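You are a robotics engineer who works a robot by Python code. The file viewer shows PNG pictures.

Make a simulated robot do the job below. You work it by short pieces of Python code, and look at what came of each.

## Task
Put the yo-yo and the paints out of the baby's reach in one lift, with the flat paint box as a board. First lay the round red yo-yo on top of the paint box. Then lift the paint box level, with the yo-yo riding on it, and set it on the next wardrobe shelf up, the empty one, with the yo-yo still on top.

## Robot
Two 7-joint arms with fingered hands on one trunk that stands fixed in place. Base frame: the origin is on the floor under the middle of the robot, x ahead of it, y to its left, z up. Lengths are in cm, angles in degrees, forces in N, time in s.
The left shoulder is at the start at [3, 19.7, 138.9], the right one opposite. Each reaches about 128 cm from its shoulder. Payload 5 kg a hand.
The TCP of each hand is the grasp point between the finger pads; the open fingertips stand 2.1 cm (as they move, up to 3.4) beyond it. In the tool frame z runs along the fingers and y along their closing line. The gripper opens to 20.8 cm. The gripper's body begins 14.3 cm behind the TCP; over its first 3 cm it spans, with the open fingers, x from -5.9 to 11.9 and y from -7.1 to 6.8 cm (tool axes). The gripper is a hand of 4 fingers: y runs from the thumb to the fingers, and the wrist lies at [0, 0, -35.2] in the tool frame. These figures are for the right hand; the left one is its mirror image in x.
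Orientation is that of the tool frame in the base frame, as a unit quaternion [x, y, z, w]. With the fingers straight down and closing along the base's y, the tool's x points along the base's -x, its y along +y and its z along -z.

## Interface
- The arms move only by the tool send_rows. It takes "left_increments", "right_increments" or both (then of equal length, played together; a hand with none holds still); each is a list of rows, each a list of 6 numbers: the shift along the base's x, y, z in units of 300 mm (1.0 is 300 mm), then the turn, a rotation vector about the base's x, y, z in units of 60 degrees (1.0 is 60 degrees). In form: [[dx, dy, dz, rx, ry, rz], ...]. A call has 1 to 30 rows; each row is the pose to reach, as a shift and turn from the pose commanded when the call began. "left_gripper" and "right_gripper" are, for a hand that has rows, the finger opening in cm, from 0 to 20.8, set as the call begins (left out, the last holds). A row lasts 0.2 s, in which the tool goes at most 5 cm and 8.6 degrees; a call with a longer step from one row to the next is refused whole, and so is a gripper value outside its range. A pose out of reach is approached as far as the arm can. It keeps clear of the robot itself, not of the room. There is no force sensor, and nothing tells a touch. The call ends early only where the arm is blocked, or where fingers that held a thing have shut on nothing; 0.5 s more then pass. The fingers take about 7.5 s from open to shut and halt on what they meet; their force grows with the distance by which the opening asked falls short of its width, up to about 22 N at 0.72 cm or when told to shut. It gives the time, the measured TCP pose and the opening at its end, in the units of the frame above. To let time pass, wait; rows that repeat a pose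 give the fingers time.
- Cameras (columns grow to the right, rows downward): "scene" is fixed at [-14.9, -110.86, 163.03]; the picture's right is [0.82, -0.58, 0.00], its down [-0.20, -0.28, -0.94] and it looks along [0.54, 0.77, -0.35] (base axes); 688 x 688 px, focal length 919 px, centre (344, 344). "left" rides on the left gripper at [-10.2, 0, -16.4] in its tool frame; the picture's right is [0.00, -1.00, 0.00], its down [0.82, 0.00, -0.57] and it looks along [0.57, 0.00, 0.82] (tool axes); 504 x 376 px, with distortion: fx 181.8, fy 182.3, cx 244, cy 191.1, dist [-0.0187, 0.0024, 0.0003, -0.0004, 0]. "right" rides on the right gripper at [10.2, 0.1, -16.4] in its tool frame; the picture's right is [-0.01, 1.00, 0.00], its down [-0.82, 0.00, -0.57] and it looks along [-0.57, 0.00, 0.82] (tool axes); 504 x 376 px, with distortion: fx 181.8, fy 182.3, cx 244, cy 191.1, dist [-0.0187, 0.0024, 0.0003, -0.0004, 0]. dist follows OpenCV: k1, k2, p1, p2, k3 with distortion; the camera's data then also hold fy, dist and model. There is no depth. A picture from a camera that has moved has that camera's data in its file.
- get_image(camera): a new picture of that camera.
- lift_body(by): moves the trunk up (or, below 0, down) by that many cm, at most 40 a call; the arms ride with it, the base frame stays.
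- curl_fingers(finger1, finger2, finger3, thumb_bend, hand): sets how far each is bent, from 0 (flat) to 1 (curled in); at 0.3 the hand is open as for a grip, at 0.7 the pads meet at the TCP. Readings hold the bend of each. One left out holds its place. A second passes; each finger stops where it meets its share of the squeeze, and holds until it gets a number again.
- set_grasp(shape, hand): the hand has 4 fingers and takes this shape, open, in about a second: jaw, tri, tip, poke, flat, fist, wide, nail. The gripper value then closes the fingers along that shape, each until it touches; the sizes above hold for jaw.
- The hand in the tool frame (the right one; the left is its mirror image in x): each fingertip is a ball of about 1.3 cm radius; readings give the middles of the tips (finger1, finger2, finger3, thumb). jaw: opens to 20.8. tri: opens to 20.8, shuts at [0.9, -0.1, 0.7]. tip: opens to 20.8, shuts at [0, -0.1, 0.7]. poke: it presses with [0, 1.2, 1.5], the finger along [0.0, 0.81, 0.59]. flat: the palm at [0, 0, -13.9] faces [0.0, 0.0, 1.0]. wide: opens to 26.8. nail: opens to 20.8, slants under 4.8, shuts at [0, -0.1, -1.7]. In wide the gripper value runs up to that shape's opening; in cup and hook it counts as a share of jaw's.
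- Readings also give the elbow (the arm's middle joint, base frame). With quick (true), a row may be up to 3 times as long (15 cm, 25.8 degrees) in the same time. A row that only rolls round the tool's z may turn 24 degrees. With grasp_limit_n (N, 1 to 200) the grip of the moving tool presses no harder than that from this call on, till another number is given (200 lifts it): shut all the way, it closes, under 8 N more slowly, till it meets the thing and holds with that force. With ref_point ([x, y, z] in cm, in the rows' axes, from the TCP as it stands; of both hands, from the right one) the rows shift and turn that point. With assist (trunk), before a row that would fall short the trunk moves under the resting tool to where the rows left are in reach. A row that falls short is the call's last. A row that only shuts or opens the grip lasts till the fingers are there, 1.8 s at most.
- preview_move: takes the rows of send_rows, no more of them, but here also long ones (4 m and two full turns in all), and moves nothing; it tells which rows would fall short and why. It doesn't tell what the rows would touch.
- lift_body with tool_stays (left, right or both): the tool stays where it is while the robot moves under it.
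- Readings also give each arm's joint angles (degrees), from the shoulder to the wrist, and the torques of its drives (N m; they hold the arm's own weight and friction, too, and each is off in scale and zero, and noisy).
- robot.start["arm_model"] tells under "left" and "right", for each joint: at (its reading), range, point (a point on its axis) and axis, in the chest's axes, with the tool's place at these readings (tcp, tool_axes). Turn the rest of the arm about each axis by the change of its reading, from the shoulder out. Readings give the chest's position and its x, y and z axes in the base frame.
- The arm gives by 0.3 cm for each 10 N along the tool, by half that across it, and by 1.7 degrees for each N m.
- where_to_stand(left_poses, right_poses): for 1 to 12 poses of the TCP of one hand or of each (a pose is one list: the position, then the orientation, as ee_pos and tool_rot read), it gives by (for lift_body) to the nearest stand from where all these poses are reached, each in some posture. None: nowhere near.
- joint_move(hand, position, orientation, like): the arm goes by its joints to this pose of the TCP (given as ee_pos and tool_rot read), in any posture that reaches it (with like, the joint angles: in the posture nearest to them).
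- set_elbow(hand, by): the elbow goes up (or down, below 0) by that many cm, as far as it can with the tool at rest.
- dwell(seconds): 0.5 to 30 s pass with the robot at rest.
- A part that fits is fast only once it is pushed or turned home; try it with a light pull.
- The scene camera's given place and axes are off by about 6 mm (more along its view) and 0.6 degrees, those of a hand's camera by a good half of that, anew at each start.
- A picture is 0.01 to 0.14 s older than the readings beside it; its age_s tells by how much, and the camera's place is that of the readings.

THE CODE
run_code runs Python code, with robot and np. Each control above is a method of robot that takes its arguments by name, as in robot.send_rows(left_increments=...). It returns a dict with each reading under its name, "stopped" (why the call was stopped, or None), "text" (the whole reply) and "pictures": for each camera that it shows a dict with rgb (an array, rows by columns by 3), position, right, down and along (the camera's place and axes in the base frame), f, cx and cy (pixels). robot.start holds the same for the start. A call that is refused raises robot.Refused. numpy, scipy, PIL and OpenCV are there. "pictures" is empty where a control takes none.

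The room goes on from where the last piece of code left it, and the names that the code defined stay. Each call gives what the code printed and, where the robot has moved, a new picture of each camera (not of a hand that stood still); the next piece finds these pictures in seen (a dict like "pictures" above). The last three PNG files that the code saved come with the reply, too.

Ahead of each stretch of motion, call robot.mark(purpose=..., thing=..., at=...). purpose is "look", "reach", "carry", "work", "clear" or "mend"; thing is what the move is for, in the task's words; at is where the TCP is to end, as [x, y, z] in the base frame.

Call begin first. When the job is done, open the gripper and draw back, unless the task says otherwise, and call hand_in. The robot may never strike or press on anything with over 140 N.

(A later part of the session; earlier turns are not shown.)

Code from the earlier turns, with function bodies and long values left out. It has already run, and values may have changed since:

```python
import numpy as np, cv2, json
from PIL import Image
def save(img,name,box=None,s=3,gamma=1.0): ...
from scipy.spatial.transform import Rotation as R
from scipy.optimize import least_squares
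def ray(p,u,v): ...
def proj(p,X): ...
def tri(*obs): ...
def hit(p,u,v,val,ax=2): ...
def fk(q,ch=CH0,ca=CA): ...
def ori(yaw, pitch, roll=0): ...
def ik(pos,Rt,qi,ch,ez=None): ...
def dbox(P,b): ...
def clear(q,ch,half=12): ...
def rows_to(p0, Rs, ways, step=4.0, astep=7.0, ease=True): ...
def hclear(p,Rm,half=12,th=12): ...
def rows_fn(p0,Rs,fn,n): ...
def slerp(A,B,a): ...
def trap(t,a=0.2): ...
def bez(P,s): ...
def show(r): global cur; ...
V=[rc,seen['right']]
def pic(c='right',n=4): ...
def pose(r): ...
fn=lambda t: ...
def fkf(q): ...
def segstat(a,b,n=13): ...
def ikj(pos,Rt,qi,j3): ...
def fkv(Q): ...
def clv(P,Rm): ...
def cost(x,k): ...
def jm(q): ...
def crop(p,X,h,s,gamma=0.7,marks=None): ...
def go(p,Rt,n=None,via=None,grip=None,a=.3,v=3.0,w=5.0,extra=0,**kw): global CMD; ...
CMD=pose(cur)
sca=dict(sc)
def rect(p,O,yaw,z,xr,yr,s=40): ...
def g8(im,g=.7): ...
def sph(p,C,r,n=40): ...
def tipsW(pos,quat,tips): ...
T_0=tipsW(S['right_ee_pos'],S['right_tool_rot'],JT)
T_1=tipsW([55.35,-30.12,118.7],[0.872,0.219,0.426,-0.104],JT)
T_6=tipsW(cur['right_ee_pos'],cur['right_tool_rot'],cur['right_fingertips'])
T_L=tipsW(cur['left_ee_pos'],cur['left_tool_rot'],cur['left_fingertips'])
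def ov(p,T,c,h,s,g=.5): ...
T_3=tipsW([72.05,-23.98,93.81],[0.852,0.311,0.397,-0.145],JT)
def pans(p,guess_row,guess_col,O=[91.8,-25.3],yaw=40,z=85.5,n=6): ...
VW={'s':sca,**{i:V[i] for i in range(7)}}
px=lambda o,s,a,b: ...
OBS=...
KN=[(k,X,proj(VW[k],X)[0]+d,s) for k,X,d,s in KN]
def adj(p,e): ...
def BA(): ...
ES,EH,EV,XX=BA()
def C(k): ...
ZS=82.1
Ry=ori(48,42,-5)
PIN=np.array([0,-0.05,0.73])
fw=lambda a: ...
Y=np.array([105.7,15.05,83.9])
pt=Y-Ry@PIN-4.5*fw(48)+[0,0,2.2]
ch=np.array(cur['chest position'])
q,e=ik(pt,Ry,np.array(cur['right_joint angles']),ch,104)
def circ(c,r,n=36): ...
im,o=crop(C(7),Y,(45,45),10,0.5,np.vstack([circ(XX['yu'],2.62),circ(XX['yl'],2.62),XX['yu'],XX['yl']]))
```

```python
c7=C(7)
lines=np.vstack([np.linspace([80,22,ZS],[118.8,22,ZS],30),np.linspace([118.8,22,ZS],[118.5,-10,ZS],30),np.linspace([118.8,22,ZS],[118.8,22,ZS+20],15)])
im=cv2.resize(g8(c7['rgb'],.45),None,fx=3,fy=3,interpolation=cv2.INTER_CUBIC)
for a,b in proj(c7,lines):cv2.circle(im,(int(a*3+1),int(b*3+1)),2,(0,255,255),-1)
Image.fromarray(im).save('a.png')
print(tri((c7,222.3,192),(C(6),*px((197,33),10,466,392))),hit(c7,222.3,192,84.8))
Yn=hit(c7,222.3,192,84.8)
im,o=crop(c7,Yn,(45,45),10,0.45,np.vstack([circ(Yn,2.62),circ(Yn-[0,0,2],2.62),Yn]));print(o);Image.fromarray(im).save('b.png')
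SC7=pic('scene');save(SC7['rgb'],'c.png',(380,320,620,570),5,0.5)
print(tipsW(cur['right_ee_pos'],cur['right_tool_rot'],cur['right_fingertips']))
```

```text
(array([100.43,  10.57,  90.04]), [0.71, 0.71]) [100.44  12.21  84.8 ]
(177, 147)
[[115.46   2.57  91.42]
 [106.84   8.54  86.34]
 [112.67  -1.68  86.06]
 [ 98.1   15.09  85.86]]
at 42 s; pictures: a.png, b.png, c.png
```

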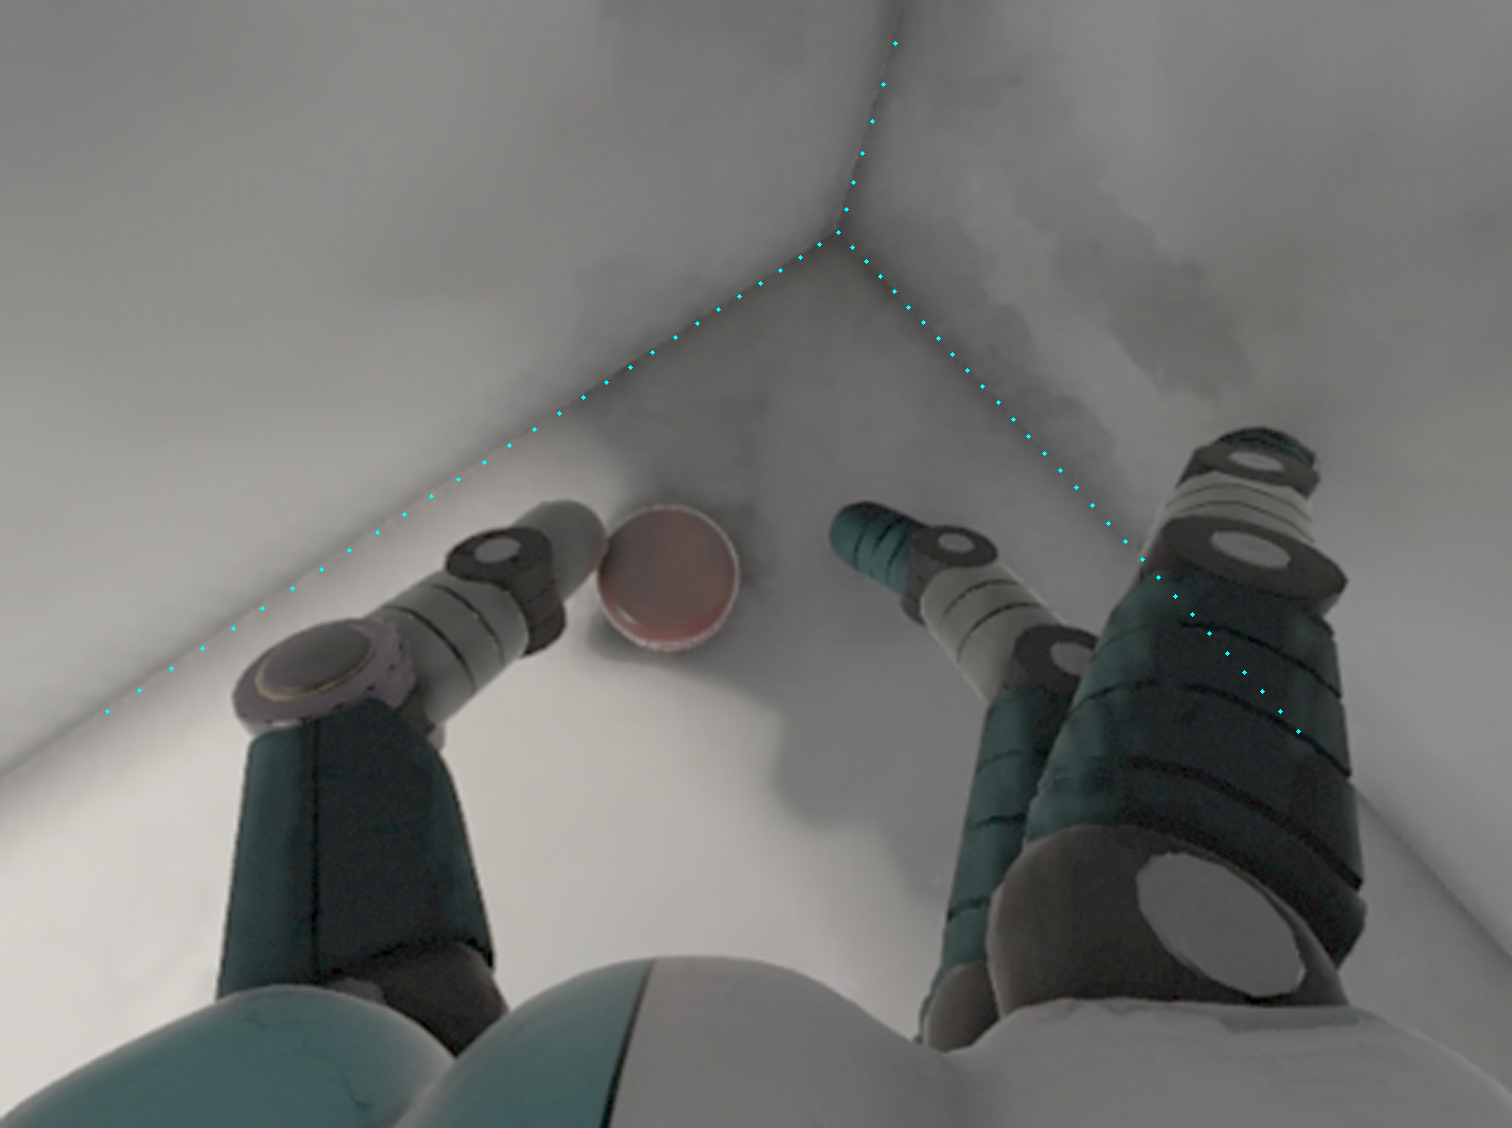

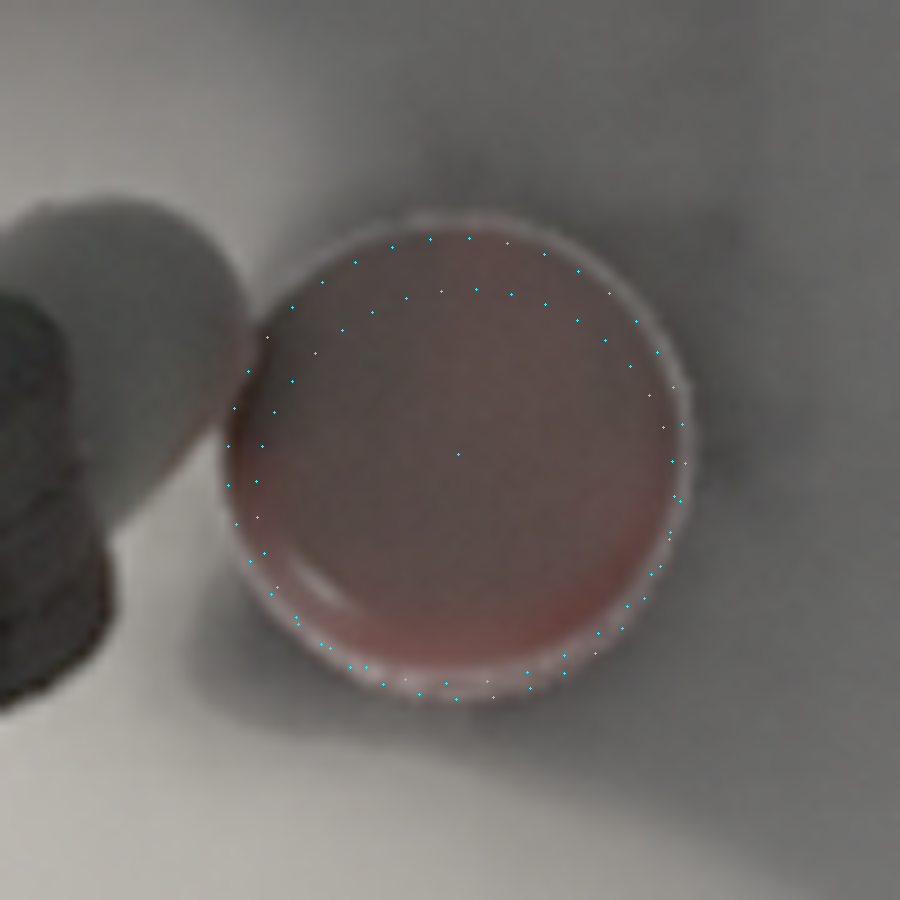

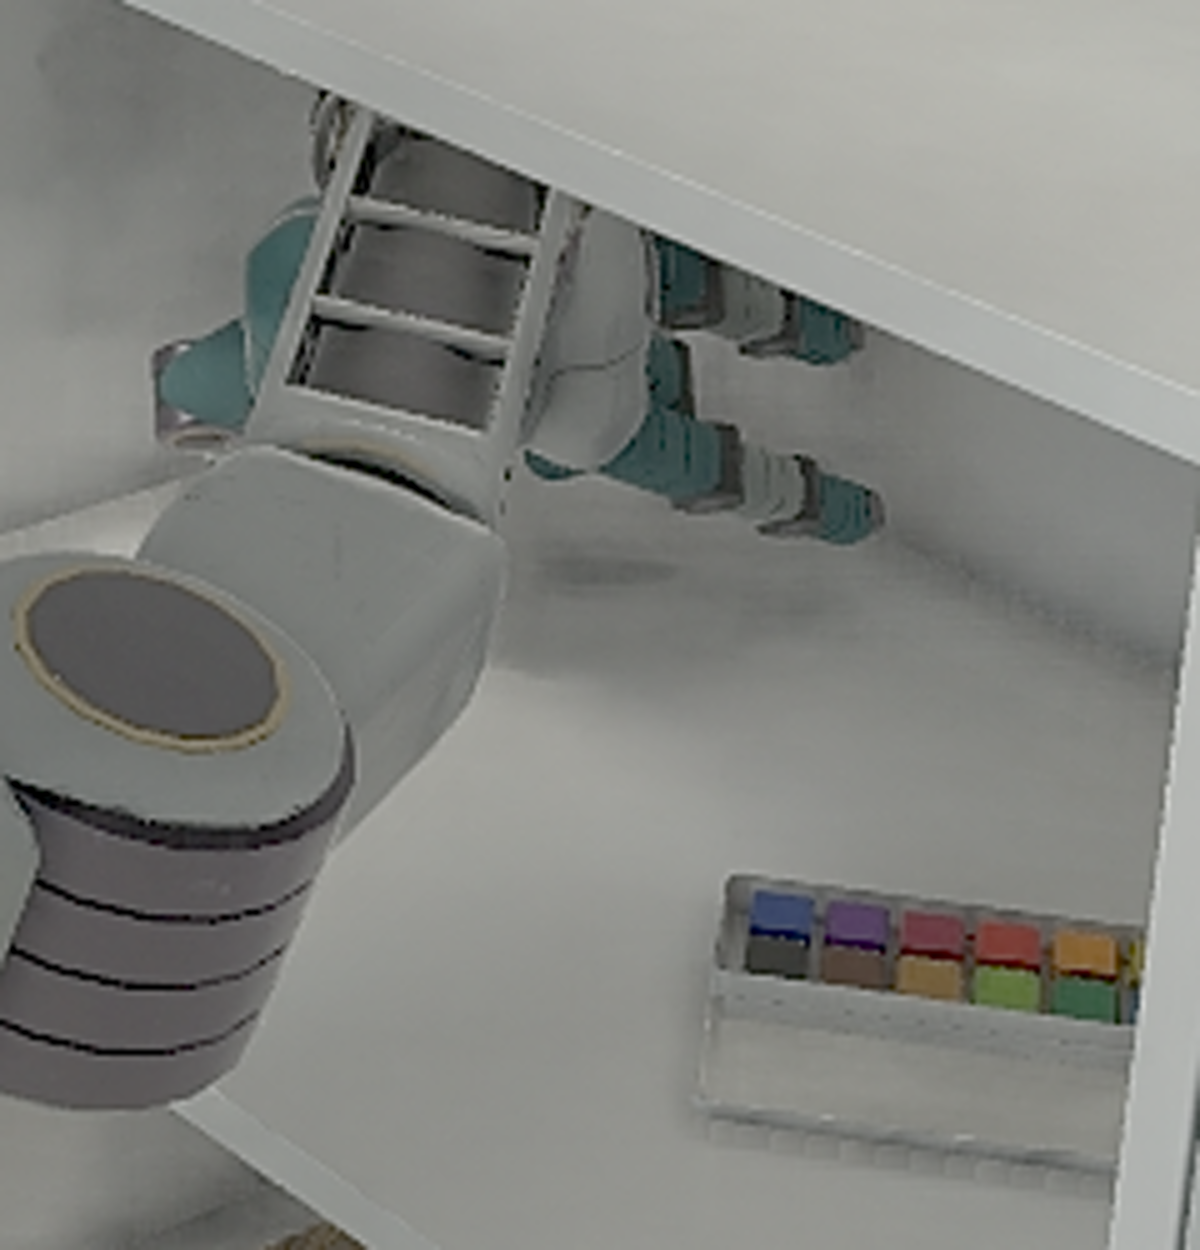

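```python
Y=np.array([100.5,12.25,83.95]);pt=Y-Ry@PIN
robot.mark(purpose='reach',thing='yo-yo',at=[float(v) for v in pt])
r=go(pt,Ry,via=[pt+[0,0,2.2]],n=5)
V.append(pic());VW[8]=V[8];c=C(8)
Tt=tipsW(cur['right_ee_pos'],cur['right_tool_rot'],cur['right_fingertips']);print(Tt)
im,o=crop(c,Y,(80,45),8,0.45,np.vstack([circ(Y+[0,0,.9],2.7),Y+[0,0,.9]]));print(o);Image.fromarray(im).save('b.png')
```

```text
stopped None t 43.5
  right_ee_pos [100.33, 11.9, 84.49]
  right_tool_rot [0.816, 0.409, 0.378, -0.153]
  right_opening 8.15
  right_shape tip
  right_bend [0.01, 0.54, 0.01, 0.54]
  right_fingertips [[3.7, 16.06, -1.58], [-0.01, 5.29, 0.9], [-3.69, 16.16, -1.72], [-0.04, -5.61, 0.47]]
  right_joint angles [27.0, 95.4, 82.7, 68.5, 78.8, -46.8, -102.7]
  right_joint torques [-20.77, -52.05, 23.07, 7.9, -0.23, 2.77, -0.77]
  right_elbow [47.72, -34.61, 106.22]
  trunk travel left (down, up) [-2.1, 46.9]
  chest position [0.52, 0.13, 116.71]
err [0.15 0.08 0.05] [0.31 0.13 0.38]
[[113.54   3.13  89.25]
 [104.91   9.13  84.2 ]
 [110.75  -1.09  83.86]
 [ 96.15  15.61  83.81]]
(160, 137)
at 43 s; pictures: scene, right, b.png
```

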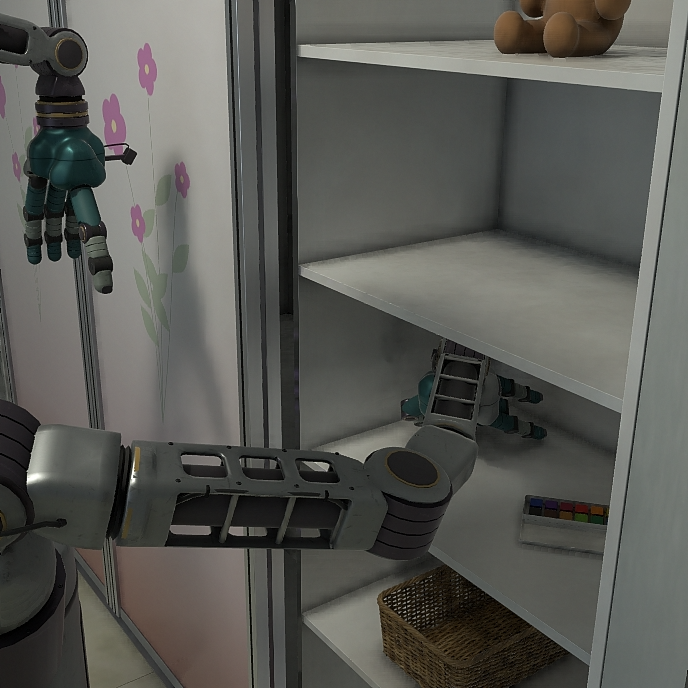

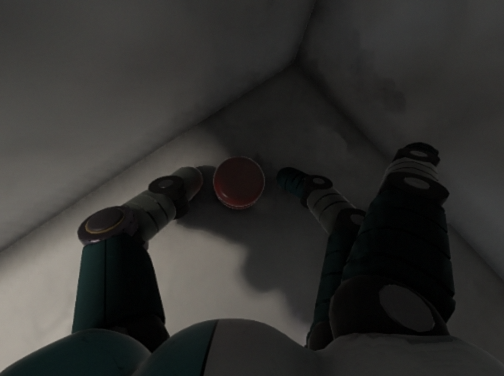

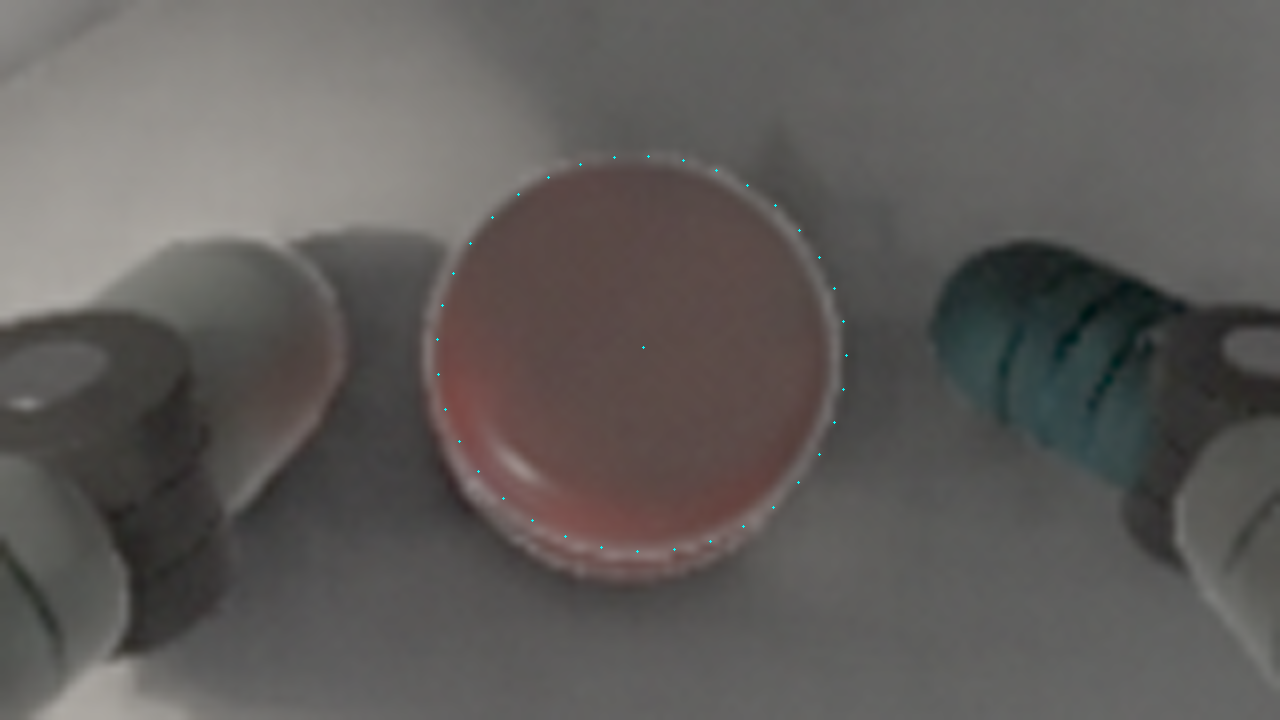

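```python
r=robot.send_rows(right_increments=[[0]*6],right_gripper=3.5,grasp_limit_n=10);show(r)
V.append(pic());VW[9]=V[9];c=C(9)
Tt=tipsW(cur['right_ee_pos'],cur['right_tool_rot'],cur['right_fingertips']);print(Tt)
im,o=crop(c,Y,(80,45),8,0.45,np.vstack([circ(Y+[0,0,.9],2.7),Y+[0,0,.9]]));print(o);Image.fromarray(im).save('b.png')
```

```text
stopped None t 45.0
  right_ee_pos [100.2, 11.8, 84.47]
  right_tool_rot [0.817, 0.409, 0.378, -0.152]
  right_opening 4.41
  right_shape tip
  right_bend [0.11, 0.63, 0.09, 0.61]
  right_fingertips [[3.66, 14.67, -0.59], [0.01, 3.19, 0.81], [-3.78, 14.88, -0.77], [-0.07, -3.83, 0.54]]
  right_joint angles [27.0, 95.4, 82.6, 68.6, 78.7, -46.9, -102.7]
  right_joint torques [-19.87, -53.55, 22.33, 8.02, 0.24, 2.92, -0.5]
  right_elbow [47.72, -34.61, 106.22]
  trunk travel left (down, up) [-2.1, 46.9]
  chest position [0.52, 0.14, 116.7]
[[112.78   4.41  88.47]
 [103.1   10.28  84.13]
 [110.03   0.06  83.09]
 [ 97.44  14.43  83.82]]
(159, 136)
at 45 s; pictures: scene, right, b.png
```

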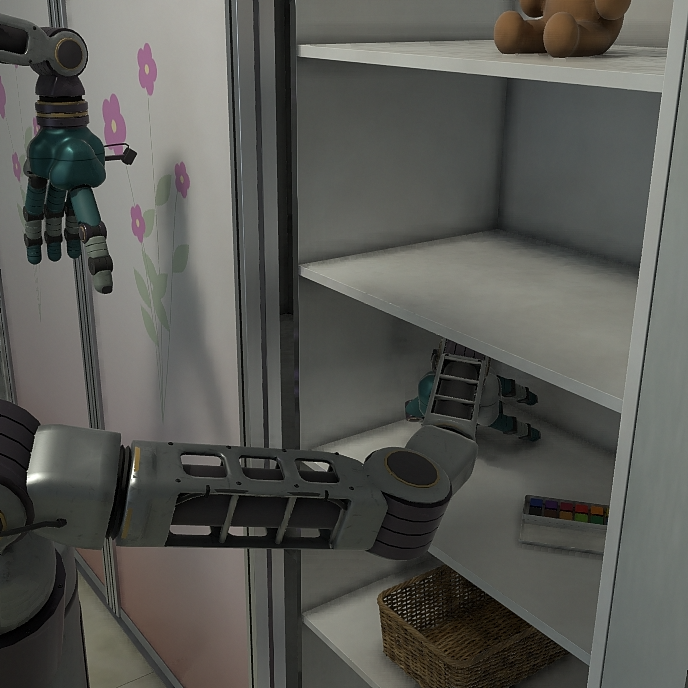

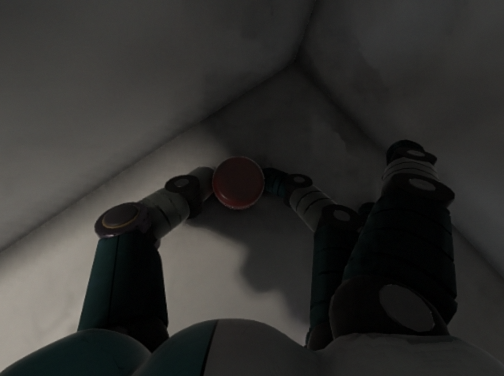

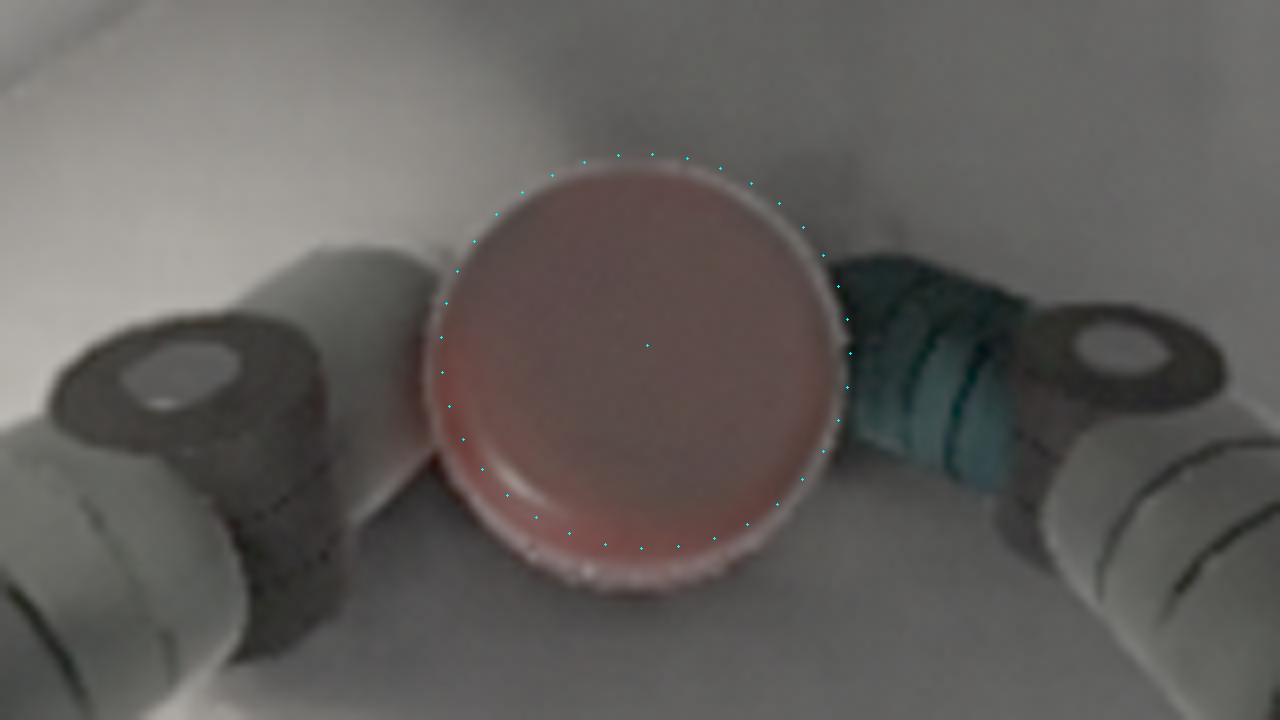

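```python
O=(XX['p0']+XX['p5'])/2-1.45*fw(39.9);print(O)
ims=[]
for k in('s',2,3,5):
    im=g8(rect(C(k),O,39.9,83.6,(-10,10),(-11,5),36)[0],.6).copy()
    for a in(-8,0,8):cv2.line(im,(int((a+10)*36),0),(int((a+10)*36),576),(0,255,255),1)
    for b in(3,0,-3,-9):cv2.line(im,(0,int((5-b)*36)),(720,int((5-b)*36)),(0,255,255),1)
    ims.append(im)
Image.fromarray(np.vstack([np.hstack(ims[:2]),np.hstack(ims[2:])])).save('a.png')
Rp=ori(40,39,-5);pt=np.array([O[0],O[1],87.6])-Rp@PIN
robot.mark(purpose='carry',thing='yo-yo',at=[float(pt[0]),float(pt[1]),86.1])
q,e=ik(pt,Rp,np.array(cur['right_joint angles']),ch,105);print(q,clear(q,ch,6))
p0=CMD[0]
r=go(pt,Rp,via=[p0+[-.5,-.5,4.5],p0+[-4,-12,4],pt+[0,8,0]],n=18)
V.append(pic());VW[10]=V[10];c=C(10)
im,o=crop(c,O,(110,70),6,0.5,np.array([XX['p%d'%i] for i in range(6)]+[O]));Image.fromarray(im).save('b.png')
```

```text
[ 94.48 -23.91  83.32]
[  58.7    88.05   89.43   84.85   89.41  -49.37 -114.95] {'fore': ('s120', 0.9), 'wrist': ('s120', 1.9), 'palm': ('s84', 8.8), 'cam': ('s120', 8.6), 'tips': ('s84', 1.6)}
stopped None t 49.6
  right_ee_pos [94.0, -24.24, 88.15]
  right_tool_rot [0.834, 0.347, 0.408, -0.132]
  right_opening 4.31
  right_shape tip
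  right_bend [0.25, 0.63, 0.19, 0.61]
  right_fingertips [[3.7, 12.38, 0.58], [0.01, 3.19, 0.81], [-3.74, 13.27, 0.26], [-0.07, -3.83, 0.54]]
  right_joint angles [58.8, 88.4, 90.3, 85.1, 89.2, -50.3, -115.1]
  right_joint torques [-17.24, -50.27, 27.66, 9.66, 0.71, 3.72, -0.57]
  right_elbow [31.47, -56.35, 104.85]
  trunk travel left (down, up) [-2.1, 46.9]
  chest position [0.42, -0.0, 116.71]
err [-0.08  0.07  0.09] [0.06 0.33 0.31]
at 50 s; pictures: scene, right, a.png, b.png
```

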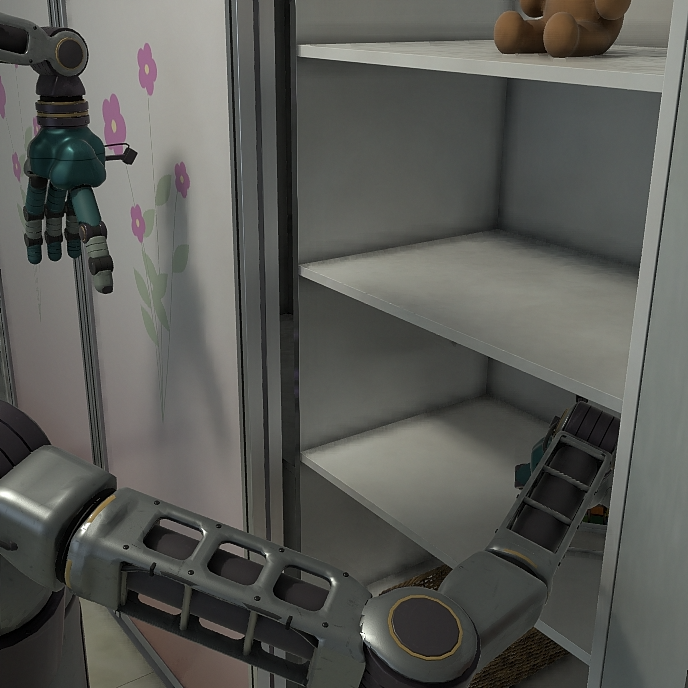

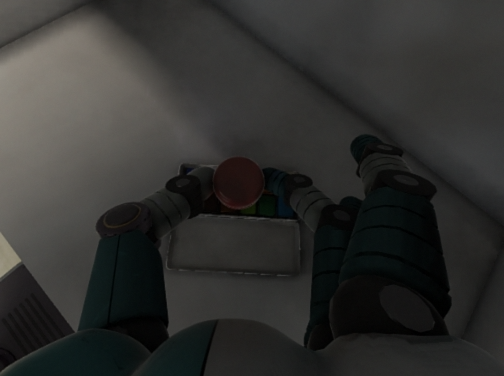

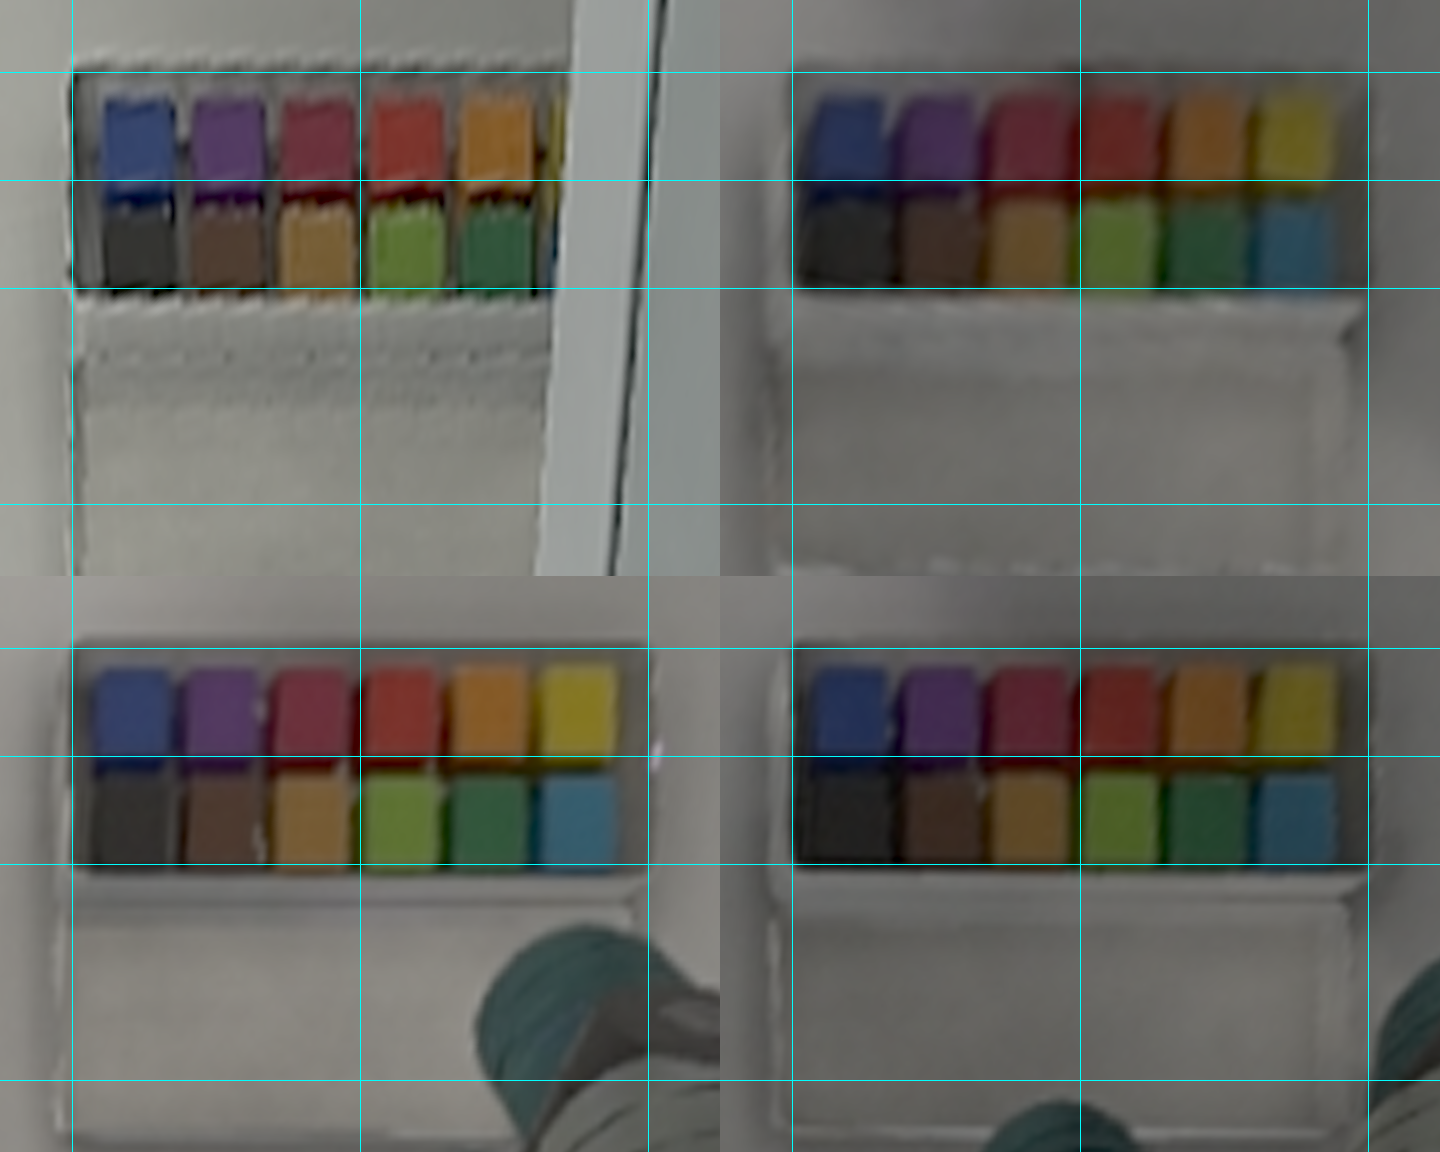

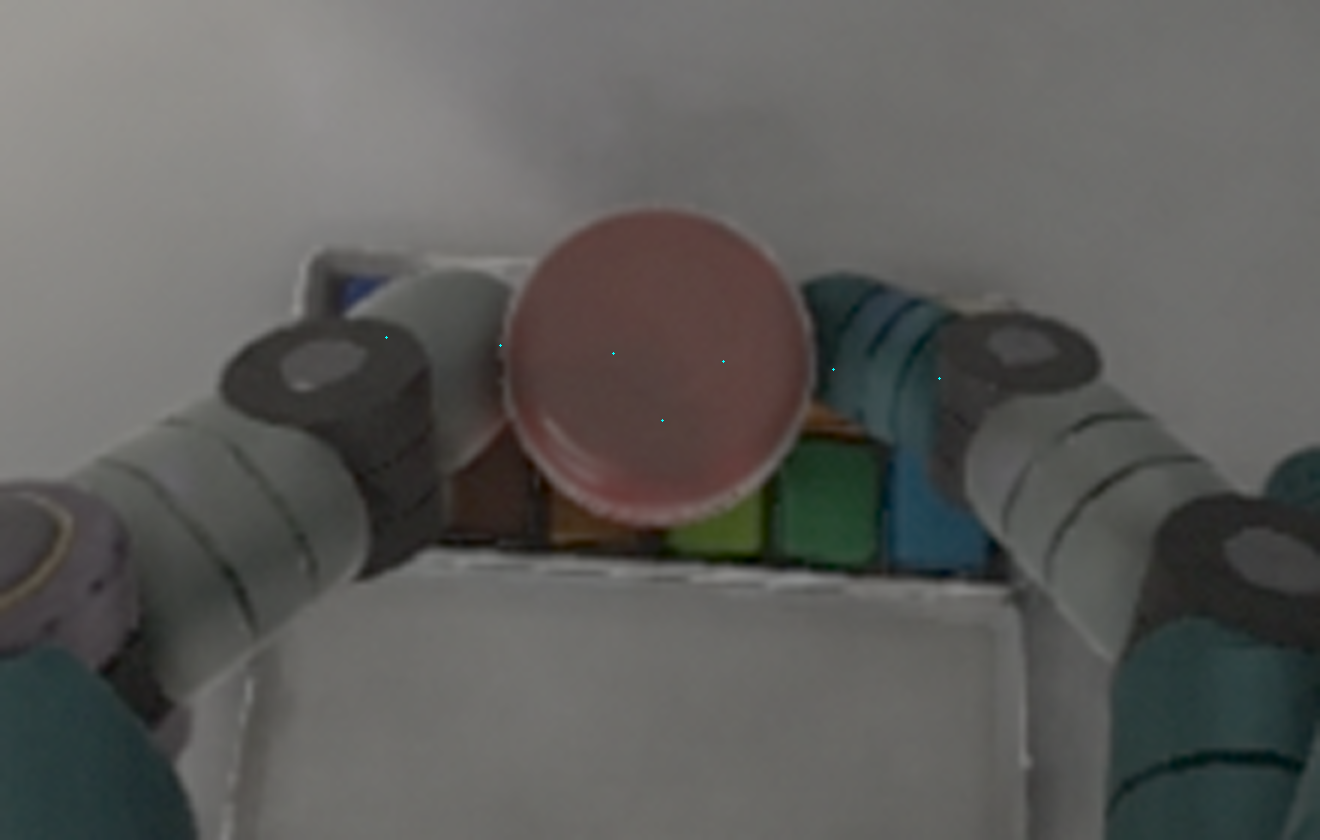

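```python
def grid(c,O,z,s=60,yaw=39.9,g=.5,xs=(-8.1,0,8.1),ys=(3.3,0,-3.3,-10),xr=(-12,12),yr=(-12,6)):
    im=g8(rect(c,O,yaw,z,xr,yr,s)[0],g).copy()
    for a in xs:
        for y in range(0,im.shape[0],12):cv2.circle(im,(int(round((a-xr[0])*s)),y),1,(0,255,255),-1)
    for b in ys:
        for x in range(0,im.shape[1],12):cv2.circle(im,(x,int(round((yr[1]-b)*s))),1,(0,255,255),-1)
    return im
Image.fromarray(grid(C(10),O,83.6)).save('a.png')
for pitch,roll in((42,-5),(44,-7),(45,-8)):
    Rp=ori(40,pitch,roll);pt=np.array([O[0],O[1],85.6])-Rp@PIN
    print(pitch,roll,(np.array(cur['right_fingertips']+[[-3.7,11,.85]])@Rp.T+pt)[:,2],(pt-35.2*Rp[:,2]))
```

```text
42 -5 [89.24 85.76 84.01 85.43 83.5 ] [ 74.06 -41.1  109.65]
44 -7 [89.44 85.84 84.42 85.35 83.84] [ 74.71 -40.55 110.56]
45 -8 [89.52 85.87 84.62 85.31 84.01] [ 75.05 -40.27 111.01]
at 50 s; pictures: a.png
```

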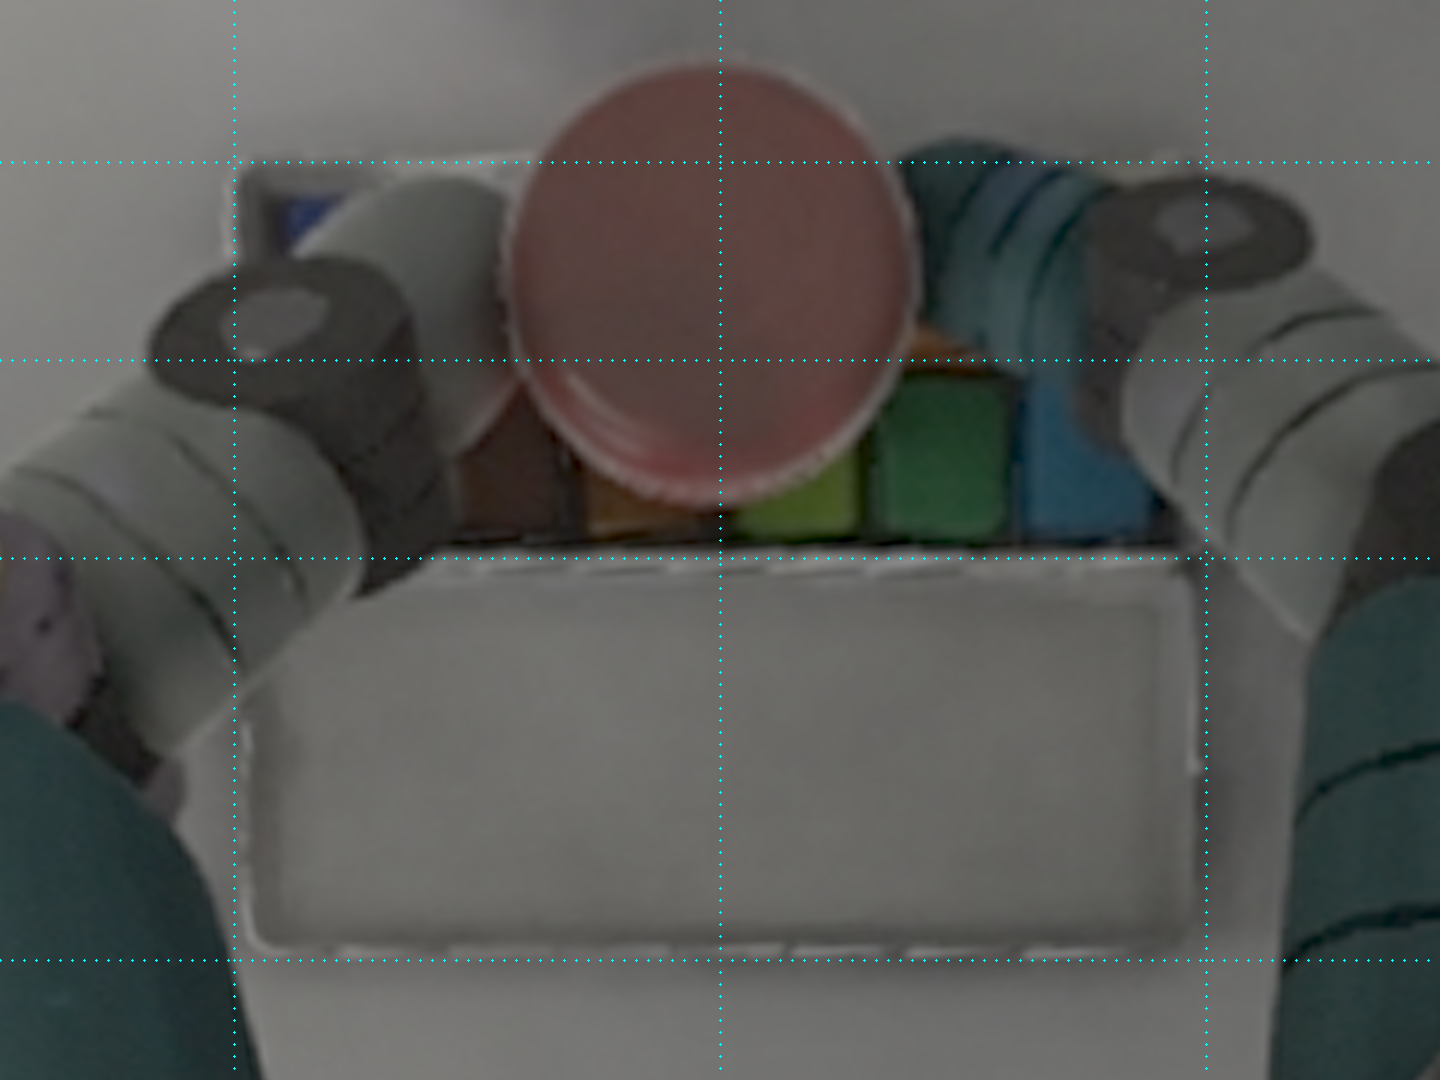

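```python
Rp=ori(40,44,-6);pt=np.array([O[0],O[1],85.55])-Rp@PIN
r=go(pt,Rp,n=5)
V.append(pic());VW[11]=V[11]
print(tipsW(cur['right_ee_pos'],cur['right_tool_rot'],cur['right_fingertips']))
Image.fromarray(grid(C(11),O,83.6,50)).save('a.png')
```

```text
stopped None t 50.8
  right_ee_pos [94.18, -24.11, 85.98]
  right_tool_rot [0.847, 0.362, 0.371, -0.116]
  right_opening 4.31
  right_shape tip
  right_bend [0.25, 0.63, 0.19, 0.61]
  right_fingertips [[3.7, 12.38, 0.58], [0.01, 3.19, 0.81], [-3.74, 13.27, 0.26], [-0.07, -3.83, 0.54]]
  right_joint angles [56.3, 86.8, 87.9, 83.0, 88.4, -52.8, -114.2]
  right_joint torques [-17.47, -51.09, 28.06, 7.64, 0.5, 3.13, -0.6]
  right_elbow [33.2, -56.13, 106.46]
  trunk travel left (down, up) [-2.1, 46.9]
  chest position [0.43, -0.0, 116.71]
err [ 0.07  0.17 -0.08] [-0.03  0.29  0.35]
[[104.87 -30.69  89.11]
 [ 96.86 -26.    85.65]
 [101.88 -35.39  84.09]
 [ 91.76 -21.17  85.28]]
at 51 s; pictures: scene, right, a.png
```

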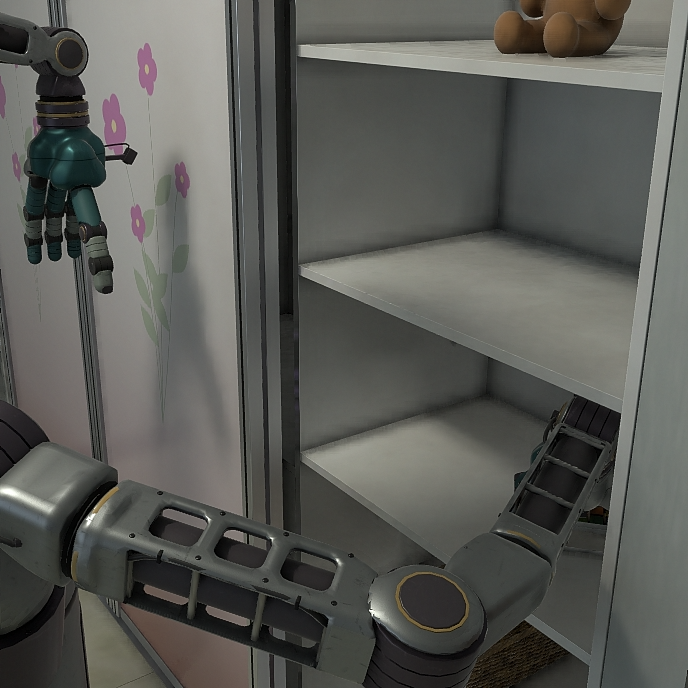

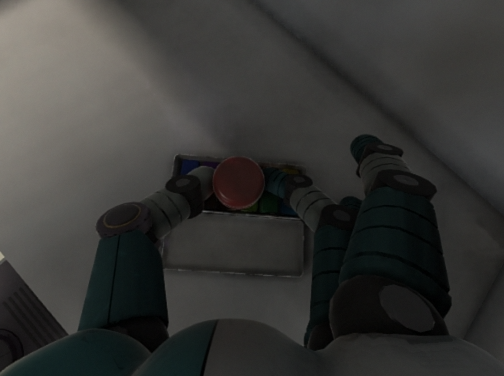

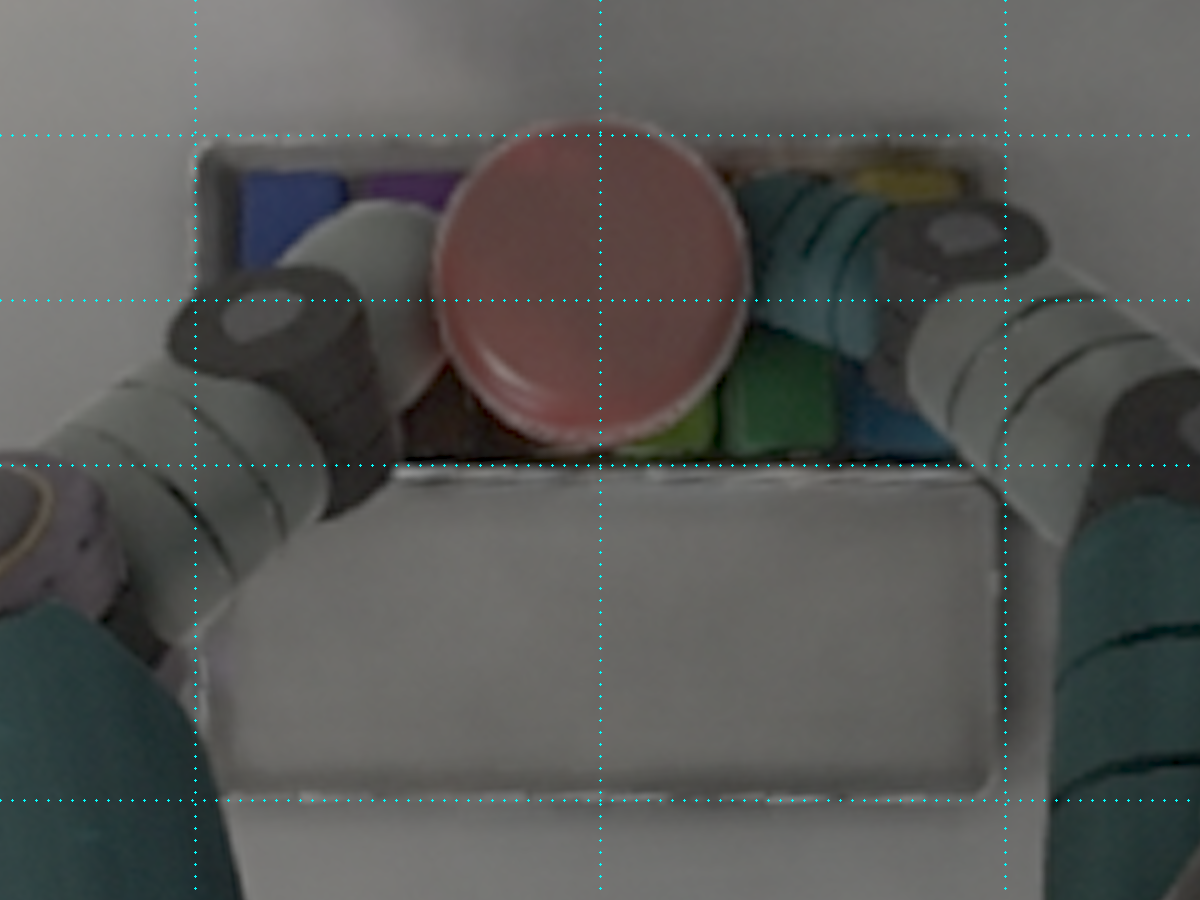

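```python
robot.mark(purpose='clear',thing='yo-yo',at=[float(v) for v in CMD[0]])
r=robot.send_rows(right_increments=[[0]*6],right_gripper=7.8,grasp_limit_n=200);show(r)
V.append(pic());VW[12]=V[12]
Image.fromarray(grid(C(12),O,83.6,50)).save('a.png')
Yt=np.array([O[0],O[1],86.2])
im,o=crop(C(12),Yt,(60,45),10,0.5,np.vstack([circ(Yt,2.7),Yt]));Image.fromarray(im).save('b.png')
```

```text
stopped None t 52.5
  right_ee_pos [94.11, -24.14, 86.04]
  right_tool_rot [0.848, 0.359, 0.372, -0.116]
  right_opening 8.63
  right_shape tip
  right_bend [0.0, 0.55, 0.01, 0.52]
  right_fingertips [[3.81, 16.39, -2.07], [0.02, 5.15, 0.9], [-3.73, 16.07, -1.58], [0.04, -6.24, 0.51]]
  right_joint angles [56.3, 86.7, 87.9, 82.9, 88.6, -53.0, -114.1]
  right_joint torques [-16.87, -49.25, 25.38, 8.38, 0.22, 2.65, -0.74]
  right_elbow [33.2, -56.13, 106.46]
  trunk travel left (down, up) [-2.1, 46.9]
  chest position [0.41, -0.0, 116.71]
at 53 s; pictures: scene, right, a.png, b.png
```

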